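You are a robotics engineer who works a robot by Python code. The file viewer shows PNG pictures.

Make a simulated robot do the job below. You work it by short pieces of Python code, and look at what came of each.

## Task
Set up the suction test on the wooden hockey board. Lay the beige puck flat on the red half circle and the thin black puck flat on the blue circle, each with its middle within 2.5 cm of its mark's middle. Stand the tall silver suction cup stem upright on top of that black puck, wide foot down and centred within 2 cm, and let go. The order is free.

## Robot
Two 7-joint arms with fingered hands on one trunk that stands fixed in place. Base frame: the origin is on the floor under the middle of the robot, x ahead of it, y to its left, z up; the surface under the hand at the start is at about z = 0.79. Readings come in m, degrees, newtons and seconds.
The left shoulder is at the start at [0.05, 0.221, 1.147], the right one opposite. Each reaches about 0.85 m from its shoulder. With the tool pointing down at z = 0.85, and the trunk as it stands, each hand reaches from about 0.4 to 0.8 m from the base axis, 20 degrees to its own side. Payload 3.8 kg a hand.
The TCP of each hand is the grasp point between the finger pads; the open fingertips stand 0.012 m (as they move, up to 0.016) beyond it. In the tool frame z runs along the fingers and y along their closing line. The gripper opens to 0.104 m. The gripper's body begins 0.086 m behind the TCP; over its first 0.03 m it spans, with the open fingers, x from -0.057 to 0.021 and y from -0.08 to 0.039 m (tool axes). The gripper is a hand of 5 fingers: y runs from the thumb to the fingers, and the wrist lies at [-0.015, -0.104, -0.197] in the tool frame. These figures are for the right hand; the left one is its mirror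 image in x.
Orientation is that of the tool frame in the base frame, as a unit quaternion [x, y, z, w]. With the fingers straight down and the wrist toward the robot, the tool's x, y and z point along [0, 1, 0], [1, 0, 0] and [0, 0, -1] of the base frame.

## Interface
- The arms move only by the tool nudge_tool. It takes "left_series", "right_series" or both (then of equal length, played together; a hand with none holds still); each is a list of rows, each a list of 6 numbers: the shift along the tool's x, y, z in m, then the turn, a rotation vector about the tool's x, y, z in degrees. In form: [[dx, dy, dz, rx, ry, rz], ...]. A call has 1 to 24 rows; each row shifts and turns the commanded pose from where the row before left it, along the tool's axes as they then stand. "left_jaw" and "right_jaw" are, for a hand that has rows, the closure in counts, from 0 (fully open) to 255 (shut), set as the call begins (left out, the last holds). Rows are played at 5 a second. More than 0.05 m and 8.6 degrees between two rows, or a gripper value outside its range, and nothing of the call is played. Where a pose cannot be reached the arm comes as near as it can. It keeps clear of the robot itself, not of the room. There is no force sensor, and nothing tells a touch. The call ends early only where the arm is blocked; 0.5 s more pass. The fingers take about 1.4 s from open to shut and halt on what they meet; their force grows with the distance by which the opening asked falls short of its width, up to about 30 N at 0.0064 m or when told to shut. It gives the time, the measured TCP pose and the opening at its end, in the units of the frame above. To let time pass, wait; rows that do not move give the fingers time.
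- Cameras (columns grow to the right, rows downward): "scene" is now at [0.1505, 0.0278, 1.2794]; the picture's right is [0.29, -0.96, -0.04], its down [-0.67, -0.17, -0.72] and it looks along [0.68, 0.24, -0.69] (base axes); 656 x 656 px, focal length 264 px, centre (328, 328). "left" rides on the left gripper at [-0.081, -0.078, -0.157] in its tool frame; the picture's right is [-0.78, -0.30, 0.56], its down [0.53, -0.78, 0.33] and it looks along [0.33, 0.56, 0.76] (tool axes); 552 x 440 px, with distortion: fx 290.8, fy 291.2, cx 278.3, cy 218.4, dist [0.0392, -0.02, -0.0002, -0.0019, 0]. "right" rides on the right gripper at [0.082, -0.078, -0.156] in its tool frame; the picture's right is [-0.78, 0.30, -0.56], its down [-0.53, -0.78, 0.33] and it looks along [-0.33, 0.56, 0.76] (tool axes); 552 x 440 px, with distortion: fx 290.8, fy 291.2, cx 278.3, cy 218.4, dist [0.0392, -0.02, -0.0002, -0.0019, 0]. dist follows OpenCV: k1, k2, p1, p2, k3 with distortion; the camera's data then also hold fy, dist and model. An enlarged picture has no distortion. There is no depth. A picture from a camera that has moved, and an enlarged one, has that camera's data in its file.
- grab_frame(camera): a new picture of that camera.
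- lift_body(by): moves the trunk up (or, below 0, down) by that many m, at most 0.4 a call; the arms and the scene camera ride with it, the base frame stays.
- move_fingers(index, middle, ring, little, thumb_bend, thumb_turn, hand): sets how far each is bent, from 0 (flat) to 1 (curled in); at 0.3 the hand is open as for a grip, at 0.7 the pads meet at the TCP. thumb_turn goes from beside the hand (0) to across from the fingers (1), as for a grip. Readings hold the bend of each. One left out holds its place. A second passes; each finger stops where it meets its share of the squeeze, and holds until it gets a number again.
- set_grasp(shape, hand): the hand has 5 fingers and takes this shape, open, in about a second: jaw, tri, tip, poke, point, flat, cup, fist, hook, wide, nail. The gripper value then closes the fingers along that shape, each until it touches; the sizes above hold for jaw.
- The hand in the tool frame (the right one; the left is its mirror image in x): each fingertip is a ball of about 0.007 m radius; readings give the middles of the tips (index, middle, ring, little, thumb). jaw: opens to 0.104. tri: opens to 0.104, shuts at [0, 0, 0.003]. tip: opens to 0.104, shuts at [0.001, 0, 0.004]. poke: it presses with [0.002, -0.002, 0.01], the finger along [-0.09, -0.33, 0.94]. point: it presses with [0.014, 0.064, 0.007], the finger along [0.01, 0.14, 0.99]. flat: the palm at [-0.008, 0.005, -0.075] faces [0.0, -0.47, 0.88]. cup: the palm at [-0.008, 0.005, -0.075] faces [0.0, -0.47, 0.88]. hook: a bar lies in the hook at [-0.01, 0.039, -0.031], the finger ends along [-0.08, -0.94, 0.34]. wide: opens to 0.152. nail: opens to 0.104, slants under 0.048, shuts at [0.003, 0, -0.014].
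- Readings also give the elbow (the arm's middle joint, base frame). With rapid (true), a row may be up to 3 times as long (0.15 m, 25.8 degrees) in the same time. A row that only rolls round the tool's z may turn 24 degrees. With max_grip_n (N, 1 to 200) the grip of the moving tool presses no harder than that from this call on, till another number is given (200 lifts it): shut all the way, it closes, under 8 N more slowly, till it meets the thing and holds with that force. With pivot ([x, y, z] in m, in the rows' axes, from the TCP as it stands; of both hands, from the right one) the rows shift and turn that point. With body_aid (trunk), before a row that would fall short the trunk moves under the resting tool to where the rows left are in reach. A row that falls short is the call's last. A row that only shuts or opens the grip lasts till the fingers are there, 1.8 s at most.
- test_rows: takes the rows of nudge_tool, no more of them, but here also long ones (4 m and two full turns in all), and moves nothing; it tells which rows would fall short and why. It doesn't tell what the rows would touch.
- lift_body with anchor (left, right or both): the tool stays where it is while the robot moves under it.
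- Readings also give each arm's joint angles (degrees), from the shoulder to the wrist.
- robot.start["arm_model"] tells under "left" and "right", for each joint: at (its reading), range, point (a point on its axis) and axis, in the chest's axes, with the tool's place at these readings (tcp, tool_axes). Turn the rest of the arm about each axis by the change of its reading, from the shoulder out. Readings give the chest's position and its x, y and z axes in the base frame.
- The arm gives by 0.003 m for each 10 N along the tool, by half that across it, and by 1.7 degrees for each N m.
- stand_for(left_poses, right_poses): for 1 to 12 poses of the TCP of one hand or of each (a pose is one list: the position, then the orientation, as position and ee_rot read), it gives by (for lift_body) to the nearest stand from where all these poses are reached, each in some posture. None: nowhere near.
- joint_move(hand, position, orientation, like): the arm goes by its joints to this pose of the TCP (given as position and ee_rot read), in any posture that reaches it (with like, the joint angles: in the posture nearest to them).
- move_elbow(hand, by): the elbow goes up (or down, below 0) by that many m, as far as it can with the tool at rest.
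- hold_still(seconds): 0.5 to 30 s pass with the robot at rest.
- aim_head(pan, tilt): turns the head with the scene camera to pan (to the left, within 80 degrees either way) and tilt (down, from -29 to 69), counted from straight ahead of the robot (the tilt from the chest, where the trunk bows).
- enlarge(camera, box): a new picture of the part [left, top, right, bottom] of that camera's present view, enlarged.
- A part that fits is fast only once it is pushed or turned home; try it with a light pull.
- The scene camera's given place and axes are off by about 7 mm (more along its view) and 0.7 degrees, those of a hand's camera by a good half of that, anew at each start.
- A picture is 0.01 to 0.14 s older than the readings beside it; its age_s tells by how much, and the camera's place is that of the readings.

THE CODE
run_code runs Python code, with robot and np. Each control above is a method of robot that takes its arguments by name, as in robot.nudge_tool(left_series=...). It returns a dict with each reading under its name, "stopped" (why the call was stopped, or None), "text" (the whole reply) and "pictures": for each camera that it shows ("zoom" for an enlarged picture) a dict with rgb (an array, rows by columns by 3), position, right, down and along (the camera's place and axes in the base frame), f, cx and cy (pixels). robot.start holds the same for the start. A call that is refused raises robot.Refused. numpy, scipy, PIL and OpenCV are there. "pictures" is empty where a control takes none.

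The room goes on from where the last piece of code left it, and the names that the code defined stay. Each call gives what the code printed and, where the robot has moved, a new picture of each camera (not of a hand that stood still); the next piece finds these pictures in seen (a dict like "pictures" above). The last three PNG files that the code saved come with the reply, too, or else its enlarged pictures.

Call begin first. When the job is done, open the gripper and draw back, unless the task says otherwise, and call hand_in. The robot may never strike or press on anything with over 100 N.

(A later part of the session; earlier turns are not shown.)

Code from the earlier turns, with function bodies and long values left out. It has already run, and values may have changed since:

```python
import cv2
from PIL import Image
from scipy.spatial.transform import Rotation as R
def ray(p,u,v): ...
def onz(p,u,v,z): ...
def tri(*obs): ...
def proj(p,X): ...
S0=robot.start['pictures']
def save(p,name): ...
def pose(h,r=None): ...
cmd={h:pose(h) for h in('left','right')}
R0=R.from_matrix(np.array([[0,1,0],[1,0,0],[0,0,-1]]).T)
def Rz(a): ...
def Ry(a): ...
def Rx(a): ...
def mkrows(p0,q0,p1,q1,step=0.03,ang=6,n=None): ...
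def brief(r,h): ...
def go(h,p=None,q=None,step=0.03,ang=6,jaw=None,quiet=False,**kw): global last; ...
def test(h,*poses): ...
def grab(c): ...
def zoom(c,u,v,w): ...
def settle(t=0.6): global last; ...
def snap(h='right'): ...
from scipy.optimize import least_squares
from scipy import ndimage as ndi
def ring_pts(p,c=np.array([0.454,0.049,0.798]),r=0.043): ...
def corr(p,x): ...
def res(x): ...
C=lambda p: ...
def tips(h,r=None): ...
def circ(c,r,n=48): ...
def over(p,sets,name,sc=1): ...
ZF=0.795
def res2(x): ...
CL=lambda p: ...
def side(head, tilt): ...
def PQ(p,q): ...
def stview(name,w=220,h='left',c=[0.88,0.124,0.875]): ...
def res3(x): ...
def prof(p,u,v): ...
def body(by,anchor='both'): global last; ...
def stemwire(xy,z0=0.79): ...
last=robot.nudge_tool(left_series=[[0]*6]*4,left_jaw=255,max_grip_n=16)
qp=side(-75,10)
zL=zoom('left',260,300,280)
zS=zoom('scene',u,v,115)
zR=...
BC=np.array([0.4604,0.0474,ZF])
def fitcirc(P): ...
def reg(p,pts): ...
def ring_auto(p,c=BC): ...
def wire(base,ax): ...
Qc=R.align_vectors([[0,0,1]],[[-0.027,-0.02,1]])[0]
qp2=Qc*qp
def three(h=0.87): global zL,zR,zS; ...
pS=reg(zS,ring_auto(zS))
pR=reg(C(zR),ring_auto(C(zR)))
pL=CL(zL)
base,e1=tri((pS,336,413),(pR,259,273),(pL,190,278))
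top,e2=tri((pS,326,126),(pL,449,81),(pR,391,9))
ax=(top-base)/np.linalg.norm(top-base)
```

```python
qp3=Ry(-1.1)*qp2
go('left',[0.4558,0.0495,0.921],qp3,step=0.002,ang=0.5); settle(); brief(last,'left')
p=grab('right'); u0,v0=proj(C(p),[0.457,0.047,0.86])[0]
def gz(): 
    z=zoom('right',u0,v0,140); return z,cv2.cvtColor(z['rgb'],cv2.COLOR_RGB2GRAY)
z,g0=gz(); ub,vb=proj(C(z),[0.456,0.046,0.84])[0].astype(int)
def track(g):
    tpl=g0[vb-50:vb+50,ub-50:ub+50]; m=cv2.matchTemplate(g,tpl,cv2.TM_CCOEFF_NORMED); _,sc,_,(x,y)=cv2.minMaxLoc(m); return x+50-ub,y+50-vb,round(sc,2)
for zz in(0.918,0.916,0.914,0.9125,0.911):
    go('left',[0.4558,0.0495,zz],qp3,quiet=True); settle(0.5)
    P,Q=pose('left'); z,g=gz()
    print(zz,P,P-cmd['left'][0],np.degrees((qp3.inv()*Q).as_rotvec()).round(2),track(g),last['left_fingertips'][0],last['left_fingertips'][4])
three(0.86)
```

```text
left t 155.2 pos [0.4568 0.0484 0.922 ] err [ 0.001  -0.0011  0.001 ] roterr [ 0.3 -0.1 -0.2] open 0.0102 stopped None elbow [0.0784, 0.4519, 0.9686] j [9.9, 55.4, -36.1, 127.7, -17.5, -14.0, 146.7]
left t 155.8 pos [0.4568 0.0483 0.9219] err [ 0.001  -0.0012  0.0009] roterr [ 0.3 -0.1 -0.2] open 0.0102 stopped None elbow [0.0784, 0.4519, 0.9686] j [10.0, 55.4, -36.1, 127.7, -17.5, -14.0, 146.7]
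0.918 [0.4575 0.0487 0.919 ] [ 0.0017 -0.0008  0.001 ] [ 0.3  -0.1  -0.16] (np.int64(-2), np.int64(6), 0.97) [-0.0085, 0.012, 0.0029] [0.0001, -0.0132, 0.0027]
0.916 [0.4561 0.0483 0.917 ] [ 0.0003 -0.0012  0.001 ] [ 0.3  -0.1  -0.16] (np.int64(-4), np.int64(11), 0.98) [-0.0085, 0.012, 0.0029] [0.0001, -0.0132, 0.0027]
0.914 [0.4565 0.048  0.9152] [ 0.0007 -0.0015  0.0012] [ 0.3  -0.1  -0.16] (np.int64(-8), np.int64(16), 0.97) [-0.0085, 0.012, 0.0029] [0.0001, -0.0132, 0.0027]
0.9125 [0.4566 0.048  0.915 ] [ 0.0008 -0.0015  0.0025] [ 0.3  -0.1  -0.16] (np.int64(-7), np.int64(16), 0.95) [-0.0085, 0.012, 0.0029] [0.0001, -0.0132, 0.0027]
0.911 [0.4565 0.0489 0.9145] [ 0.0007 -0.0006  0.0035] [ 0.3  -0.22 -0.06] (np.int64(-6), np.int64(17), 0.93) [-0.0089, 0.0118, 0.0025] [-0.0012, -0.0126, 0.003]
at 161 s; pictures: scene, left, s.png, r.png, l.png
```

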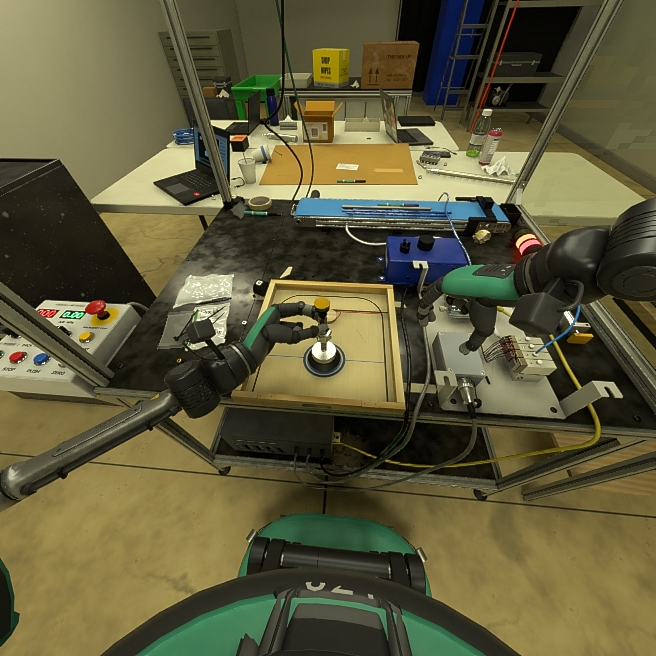

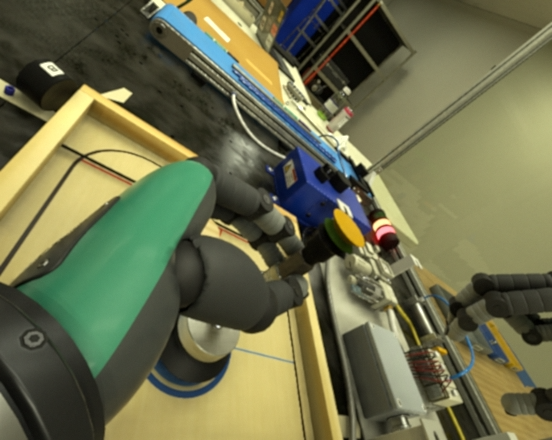

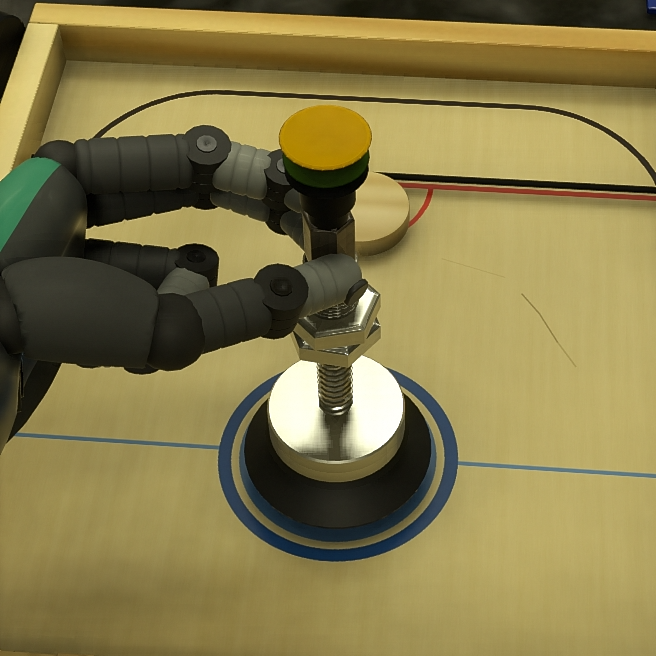

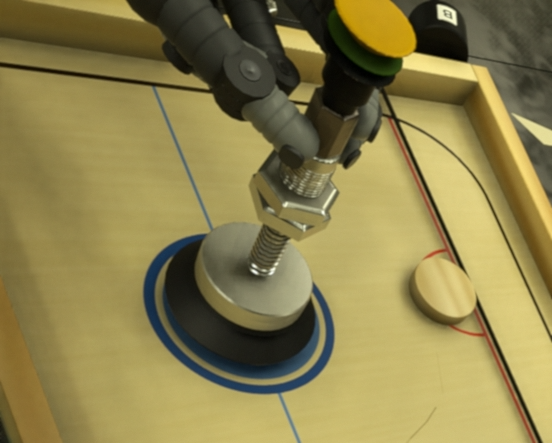

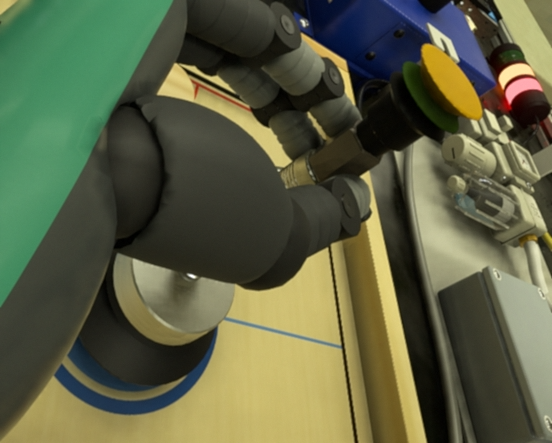

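```python
pS=reg(zS,ring_auto(zS)); pR=reg(C(zR),ring_auto(C(zR))); pL=CL(zL)
h=0.807
print(fitcirc(np.array([onz(pS,u,v,h) for u,v in[(245,448),(431,448),(337,527),(269,500),(406,500)]])),
      fitcirc(np.array([onz(pR,u,v,h) for u,v in[(164,281),(180,248),(185,331),(220,356),(263,365),(300,353),(316,323)]])))
print('top',tri((pS,325,138),(pL,450,81),(pR,375,24)))
go('left',[0.4558,0.0493,0.9132],qp3); settle(); brief(last,'left')
last=robot.nudge_tool(left_series=[[0]*6]*4,left_jaw=255,max_grip_n=3); brief(last,'left')
last=robot.nudge_tool(left_series=[[0]*6]*4,left_jaw=200); brief(last,'left')
last=robot.nudge_tool(left_series=[[0]*6]*4,left_jaw=150); brief(last,'left')
last=robot.nudge_tool(left_series=[[0]*6]*4,left_jaw=80); brief(last,'left')
three(0.86)
```

```text
ring [0.4558 0.049  0.0446]
ring [0.4603 0.046  0.045 ]
[0.4568 0.0465 0.034 ] [0.4563 0.0467 0.0349]
top (array([0.4574, 0.0469, 0.964 ]), [0.0002, 0.0005, 0.0007])
left t 161.1 pos [0.4554 0.0487 0.9155] err [-0.0004 -0.0006  0.0023] roterr [ 0.2 -0.  -0.1] open 0.0106 stopped None elbow [0.0763, 0.4492, 0.963] j [9.0, 54.2, -35.9, 126.8, -18.2, -13.3, 146.1]
left t 161.7 pos [0.4553 0.0487 0.9156] err [-0.0005 -0.0006  0.0024] roterr [ 0.3 -0.1 -0.2] open 0.0106 stopped None elbow [0.0763, 0.4492, 0.963] j [9.0, 54.2, -35.9, 126.8, -18.2, -13.2, 146.2]
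left t 163.5 pos [0.4554 0.0487 0.9159] err [-0.0004 -0.0006  0.0027] roterr [ 0.3 -0.1 -0.2] open 0.0101 stopped None elbow [0.0763, 0.4492, 0.963] j [9.0, 54.2, -35.8, 126.8, -18.2, -13.2, 146.2]
left t 165.3 pos [0.4562 0.0473 0.9144] err [ 0.0004 -0.002   0.0012] roterr [ 0.3 -0.1 -0.2] open 0.0205 stopped None elbow [0.0749, 0.4483, 0.9631] j [8.9, 54.0, -35.9, 126.8, -18.3, -13.2, 146.1]
left t 166.9 pos [0.4562 0.0473 0.9144] err [ 0.0004 -0.002   0.0012] roterr [ 0.3 -0.1 -0.2] open 0.0391 stopped None elbow [0.0749, 0.4483, 0.9631] j [8.9, 54.0, -35.9, 126.8, -18.3, -13.2, 146.1]
left t 168.3 pos [0.4562 0.0473 0.9145] err [ 0.0004 -0.002   0.0013] roterr [ 0.3 -0.1 -0.2] open 0.0735 stopped None elbow [0.0749, 0.4483, 0.9631] j [8.9, 54.0, -35.9, 126.8, -18.3, -13.2, 146.1]
at 168 s; pictures: scene, left, s.png, r.png, l.png
```

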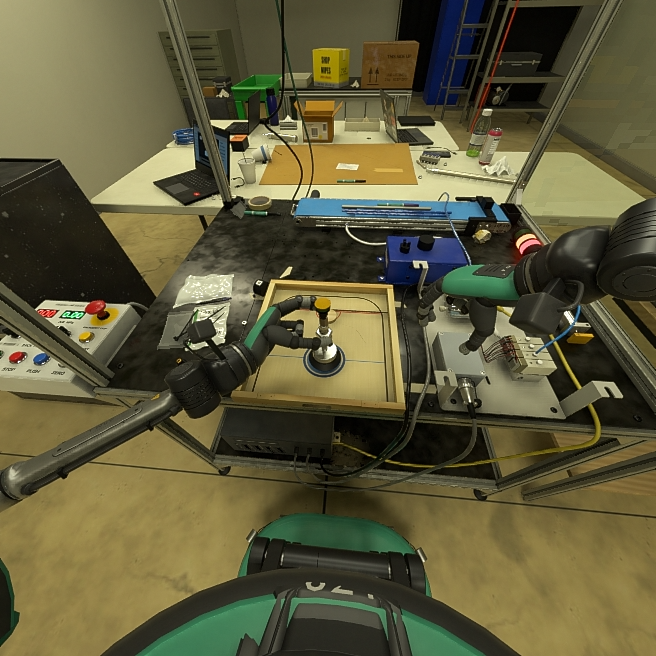

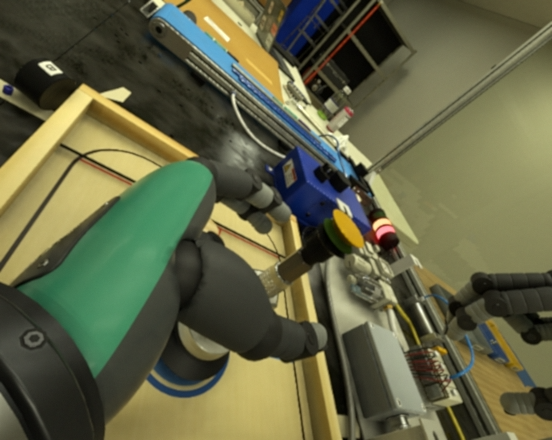

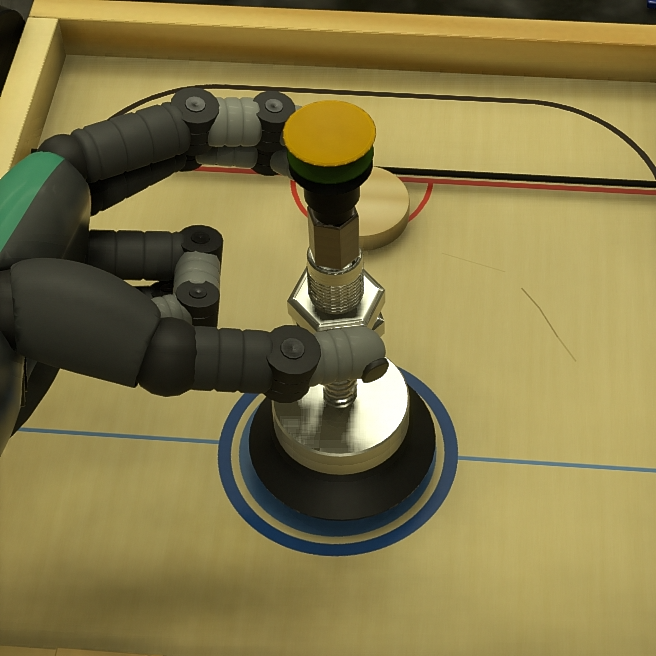

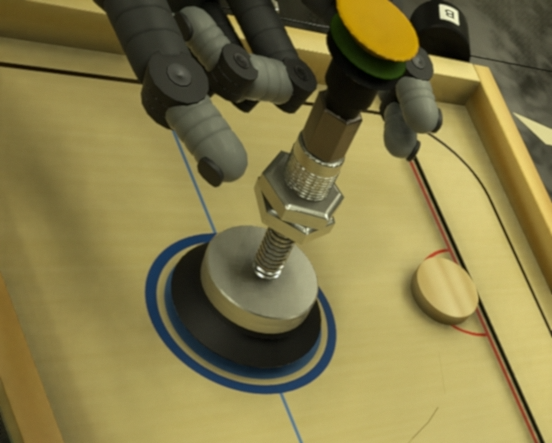

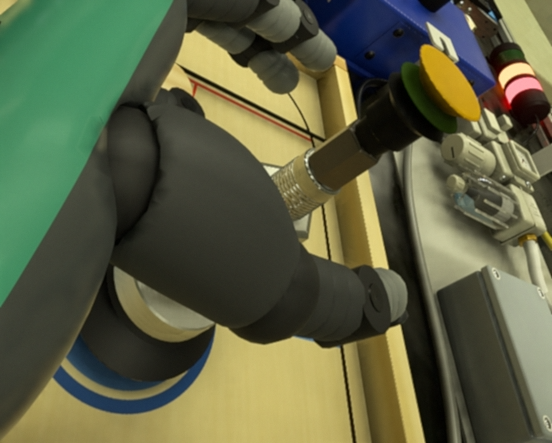

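```python
c=cmd['left'][0].copy(); az=qp3.apply([0,0,1])
go('left',c-az*0.07,qp3,step=0.01)
go('left',[0.46,0.16,0.98],qp3,step=0.015)
go('right',[0.47,-0.18,1.03],Rz(25)*R0,jaw=0)
settle(2)
three(0.86)
```

```text
left t 170.2 pos [0.4375 0.1144 0.9234] err [-0.0006 -0.0017 -0.0008] roterr [ 0.3 -0.1 -0.2] open 0.0735 stopped None elbow [0.0298, 0.4729, 0.9978] j [-11.5, 61.2, -13.8, 129.8, -17.5, -3.1, 149.7]
left t 171.7 pos [0.4609 0.1583 0.9801] err [ 0.0009 -0.0017  0.0001] roterr [ 0.2 -0.5  0.2] open 0.0735 stopped None elbow [0.0357, 0.5001, 1.0509] j [-18.3, 71.7, 2.6, 130.2, -8.8, 0.7, 155.3]
right t 172.9 pos [ 0.4682 -0.1796  1.0315] err [-0.0018  0.0004  0.0015] roterr [-0.1 -0.1 -0.2] open 0.097 stopped None elbow [0.173, -0.4861, 1.171] j [109.0, 70.7, -86.4, 125.1, -98.3, 67.2, -147.4]
at 175 s; pictures: scene, right, left, s.png, r.png, l.png
```

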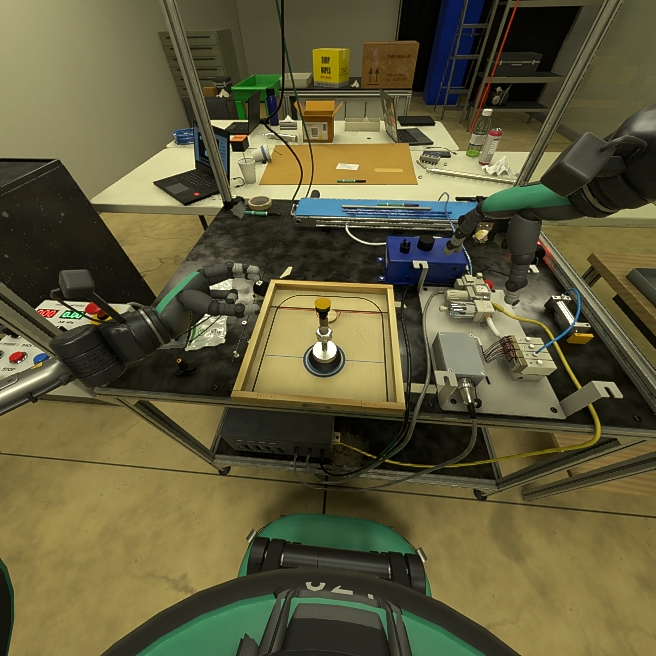

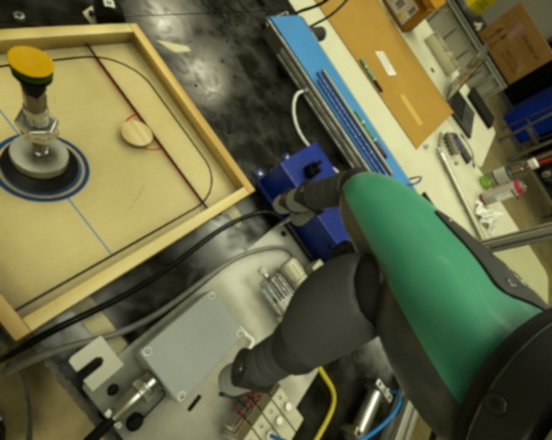

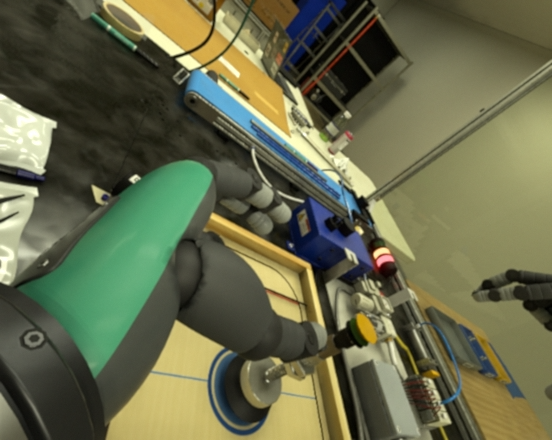

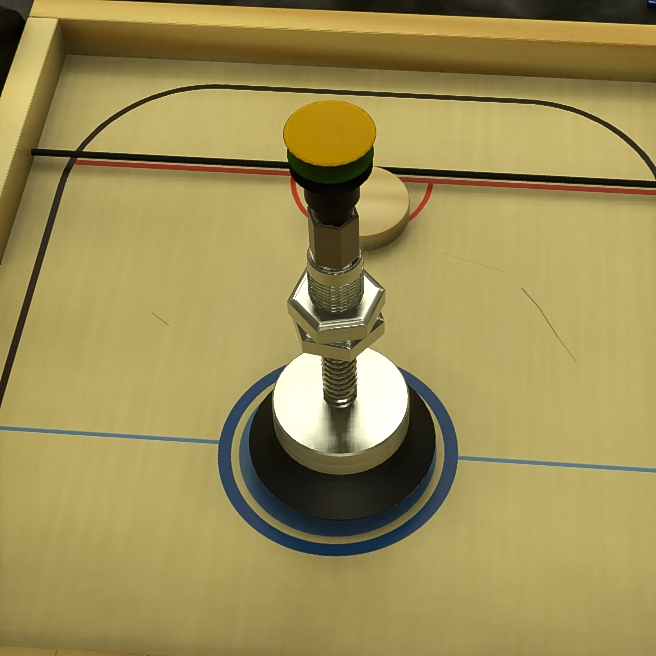

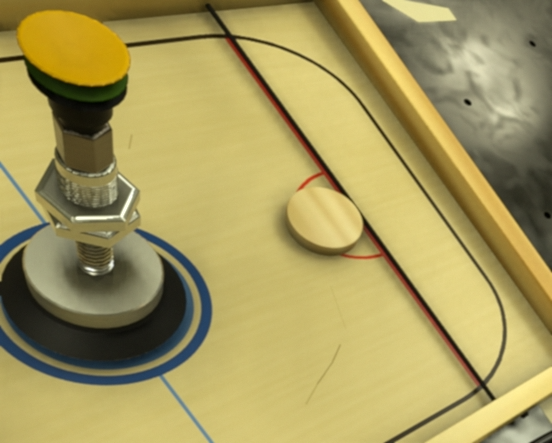

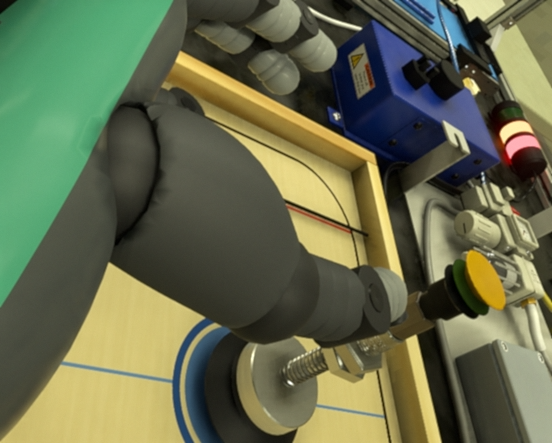

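```python
pS=reg(zS,ring_auto(zS)); pR=reg(C(zR),ring_auto(C(zR))); pL=CL(zL)
print('top',tri((pS,330,133),(pL,485,281),(pR,73,49)))
print('base',tri((pS,340,399),(pL,291,374),(pR,97,267)))
print('foot',fitcirc(np.array([onz(pS,u,v,0.807) for u,v in[(249,441),(436,441),(342,520),(273,493),(411,493)]])))
a=onz(pR,326,173,ZF); b=onz(pR,385,255,ZF); pc=onz(pR,325,217,0.804); print('red',(a+b)/2,'beige',pc,np.linalg.norm(((a+b)/2-pc)[:2]))
go('left',[0.52,0.21,1.05],qp3,step=0.02,jaw=0)
settle(3)
r=robot.aim_head(pan=17.1,tilt=35.9)
p=grab('scene')
A=S0['scene']['rgb'][200:500,130:656]; B=p['rgb'][200:500,130:656]
Image.fromarray(np.vstack([A,B])).resize((1052,1200),Image.LANCZOS).save('cmp.png')
```

```text
ring [0.4559 0.049  0.0446]
ring [0.4633 0.0473 0.0448]
top (array([0.4557, 0.0455, 0.9638]), [0.0015, 0.0008, 0.0009])
base (array([0.4569, 0.0445, 0.8338]), [0.0008, 0.0005, 0.0005])
foot [0.4578 0.045  0.0342]
red [0.6032 0.0483 0.795 ] beige [0.5799 0.0482 0.804 ] 0.02333108139395727
left t 179.0 pos [0.5223 0.2084 1.0516] err [ 0.0023 -0.0016  0.0016] roterr [ 0.3 -0.5  0.1] open 0.1025 stopped None elbow [0.0793, 0.5109, 1.1273] j [6.1, 86.9, -11.3, 119.5, 9.9, 7.9, 155.1]
at 183 s; pictures: scene, left, cmp.png
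```

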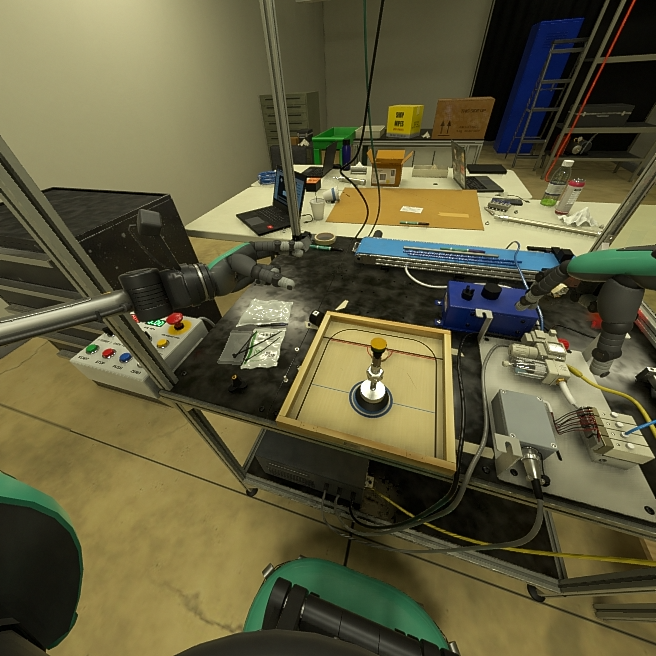

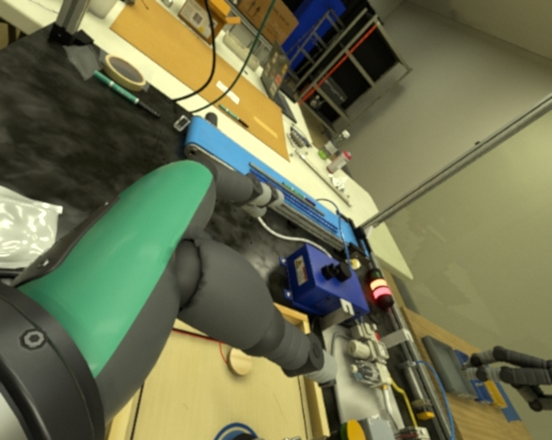

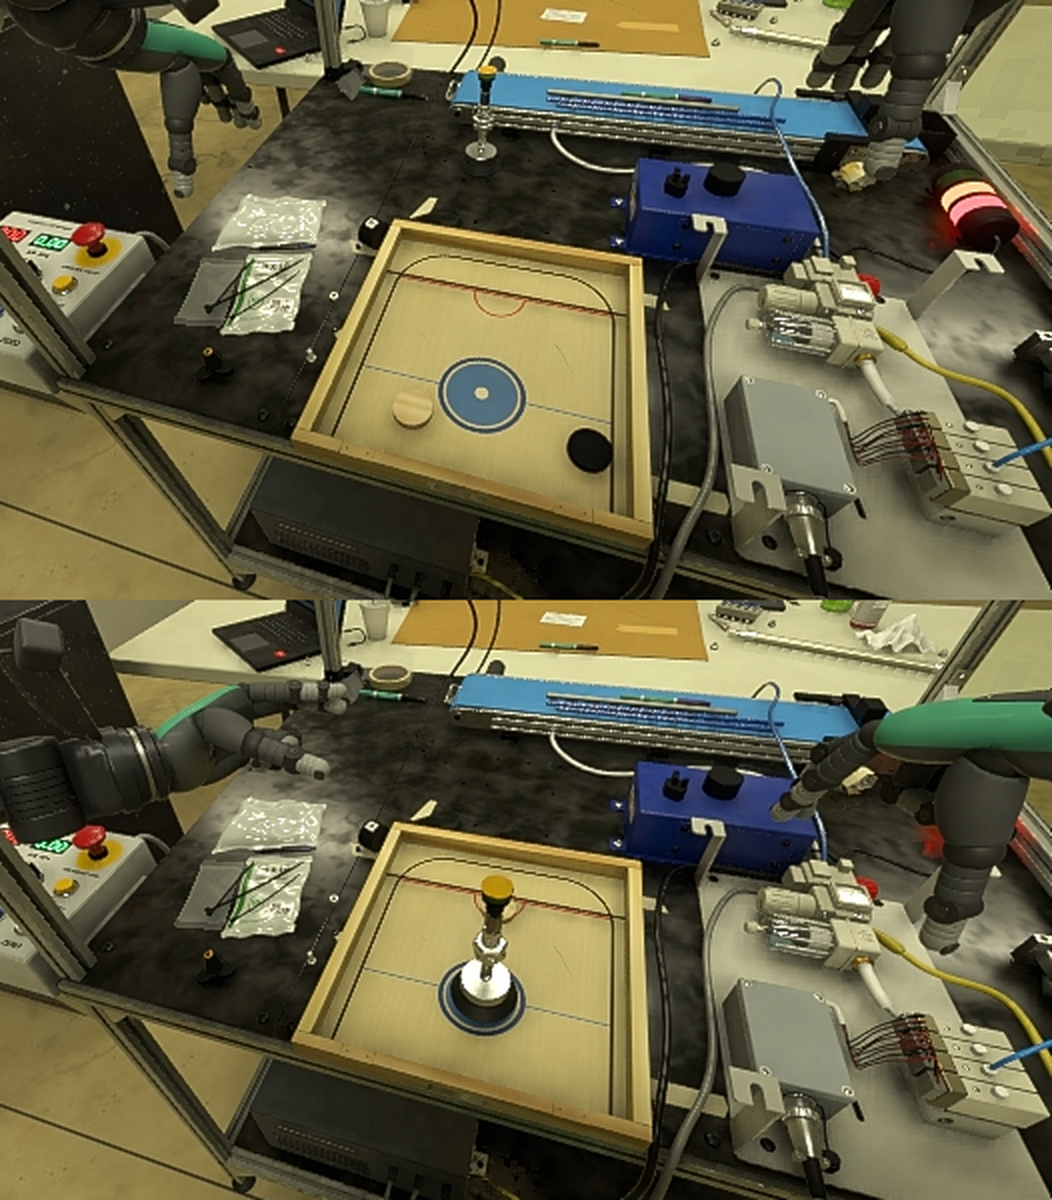

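Request:
hand_in()

```text
Handed in.
```

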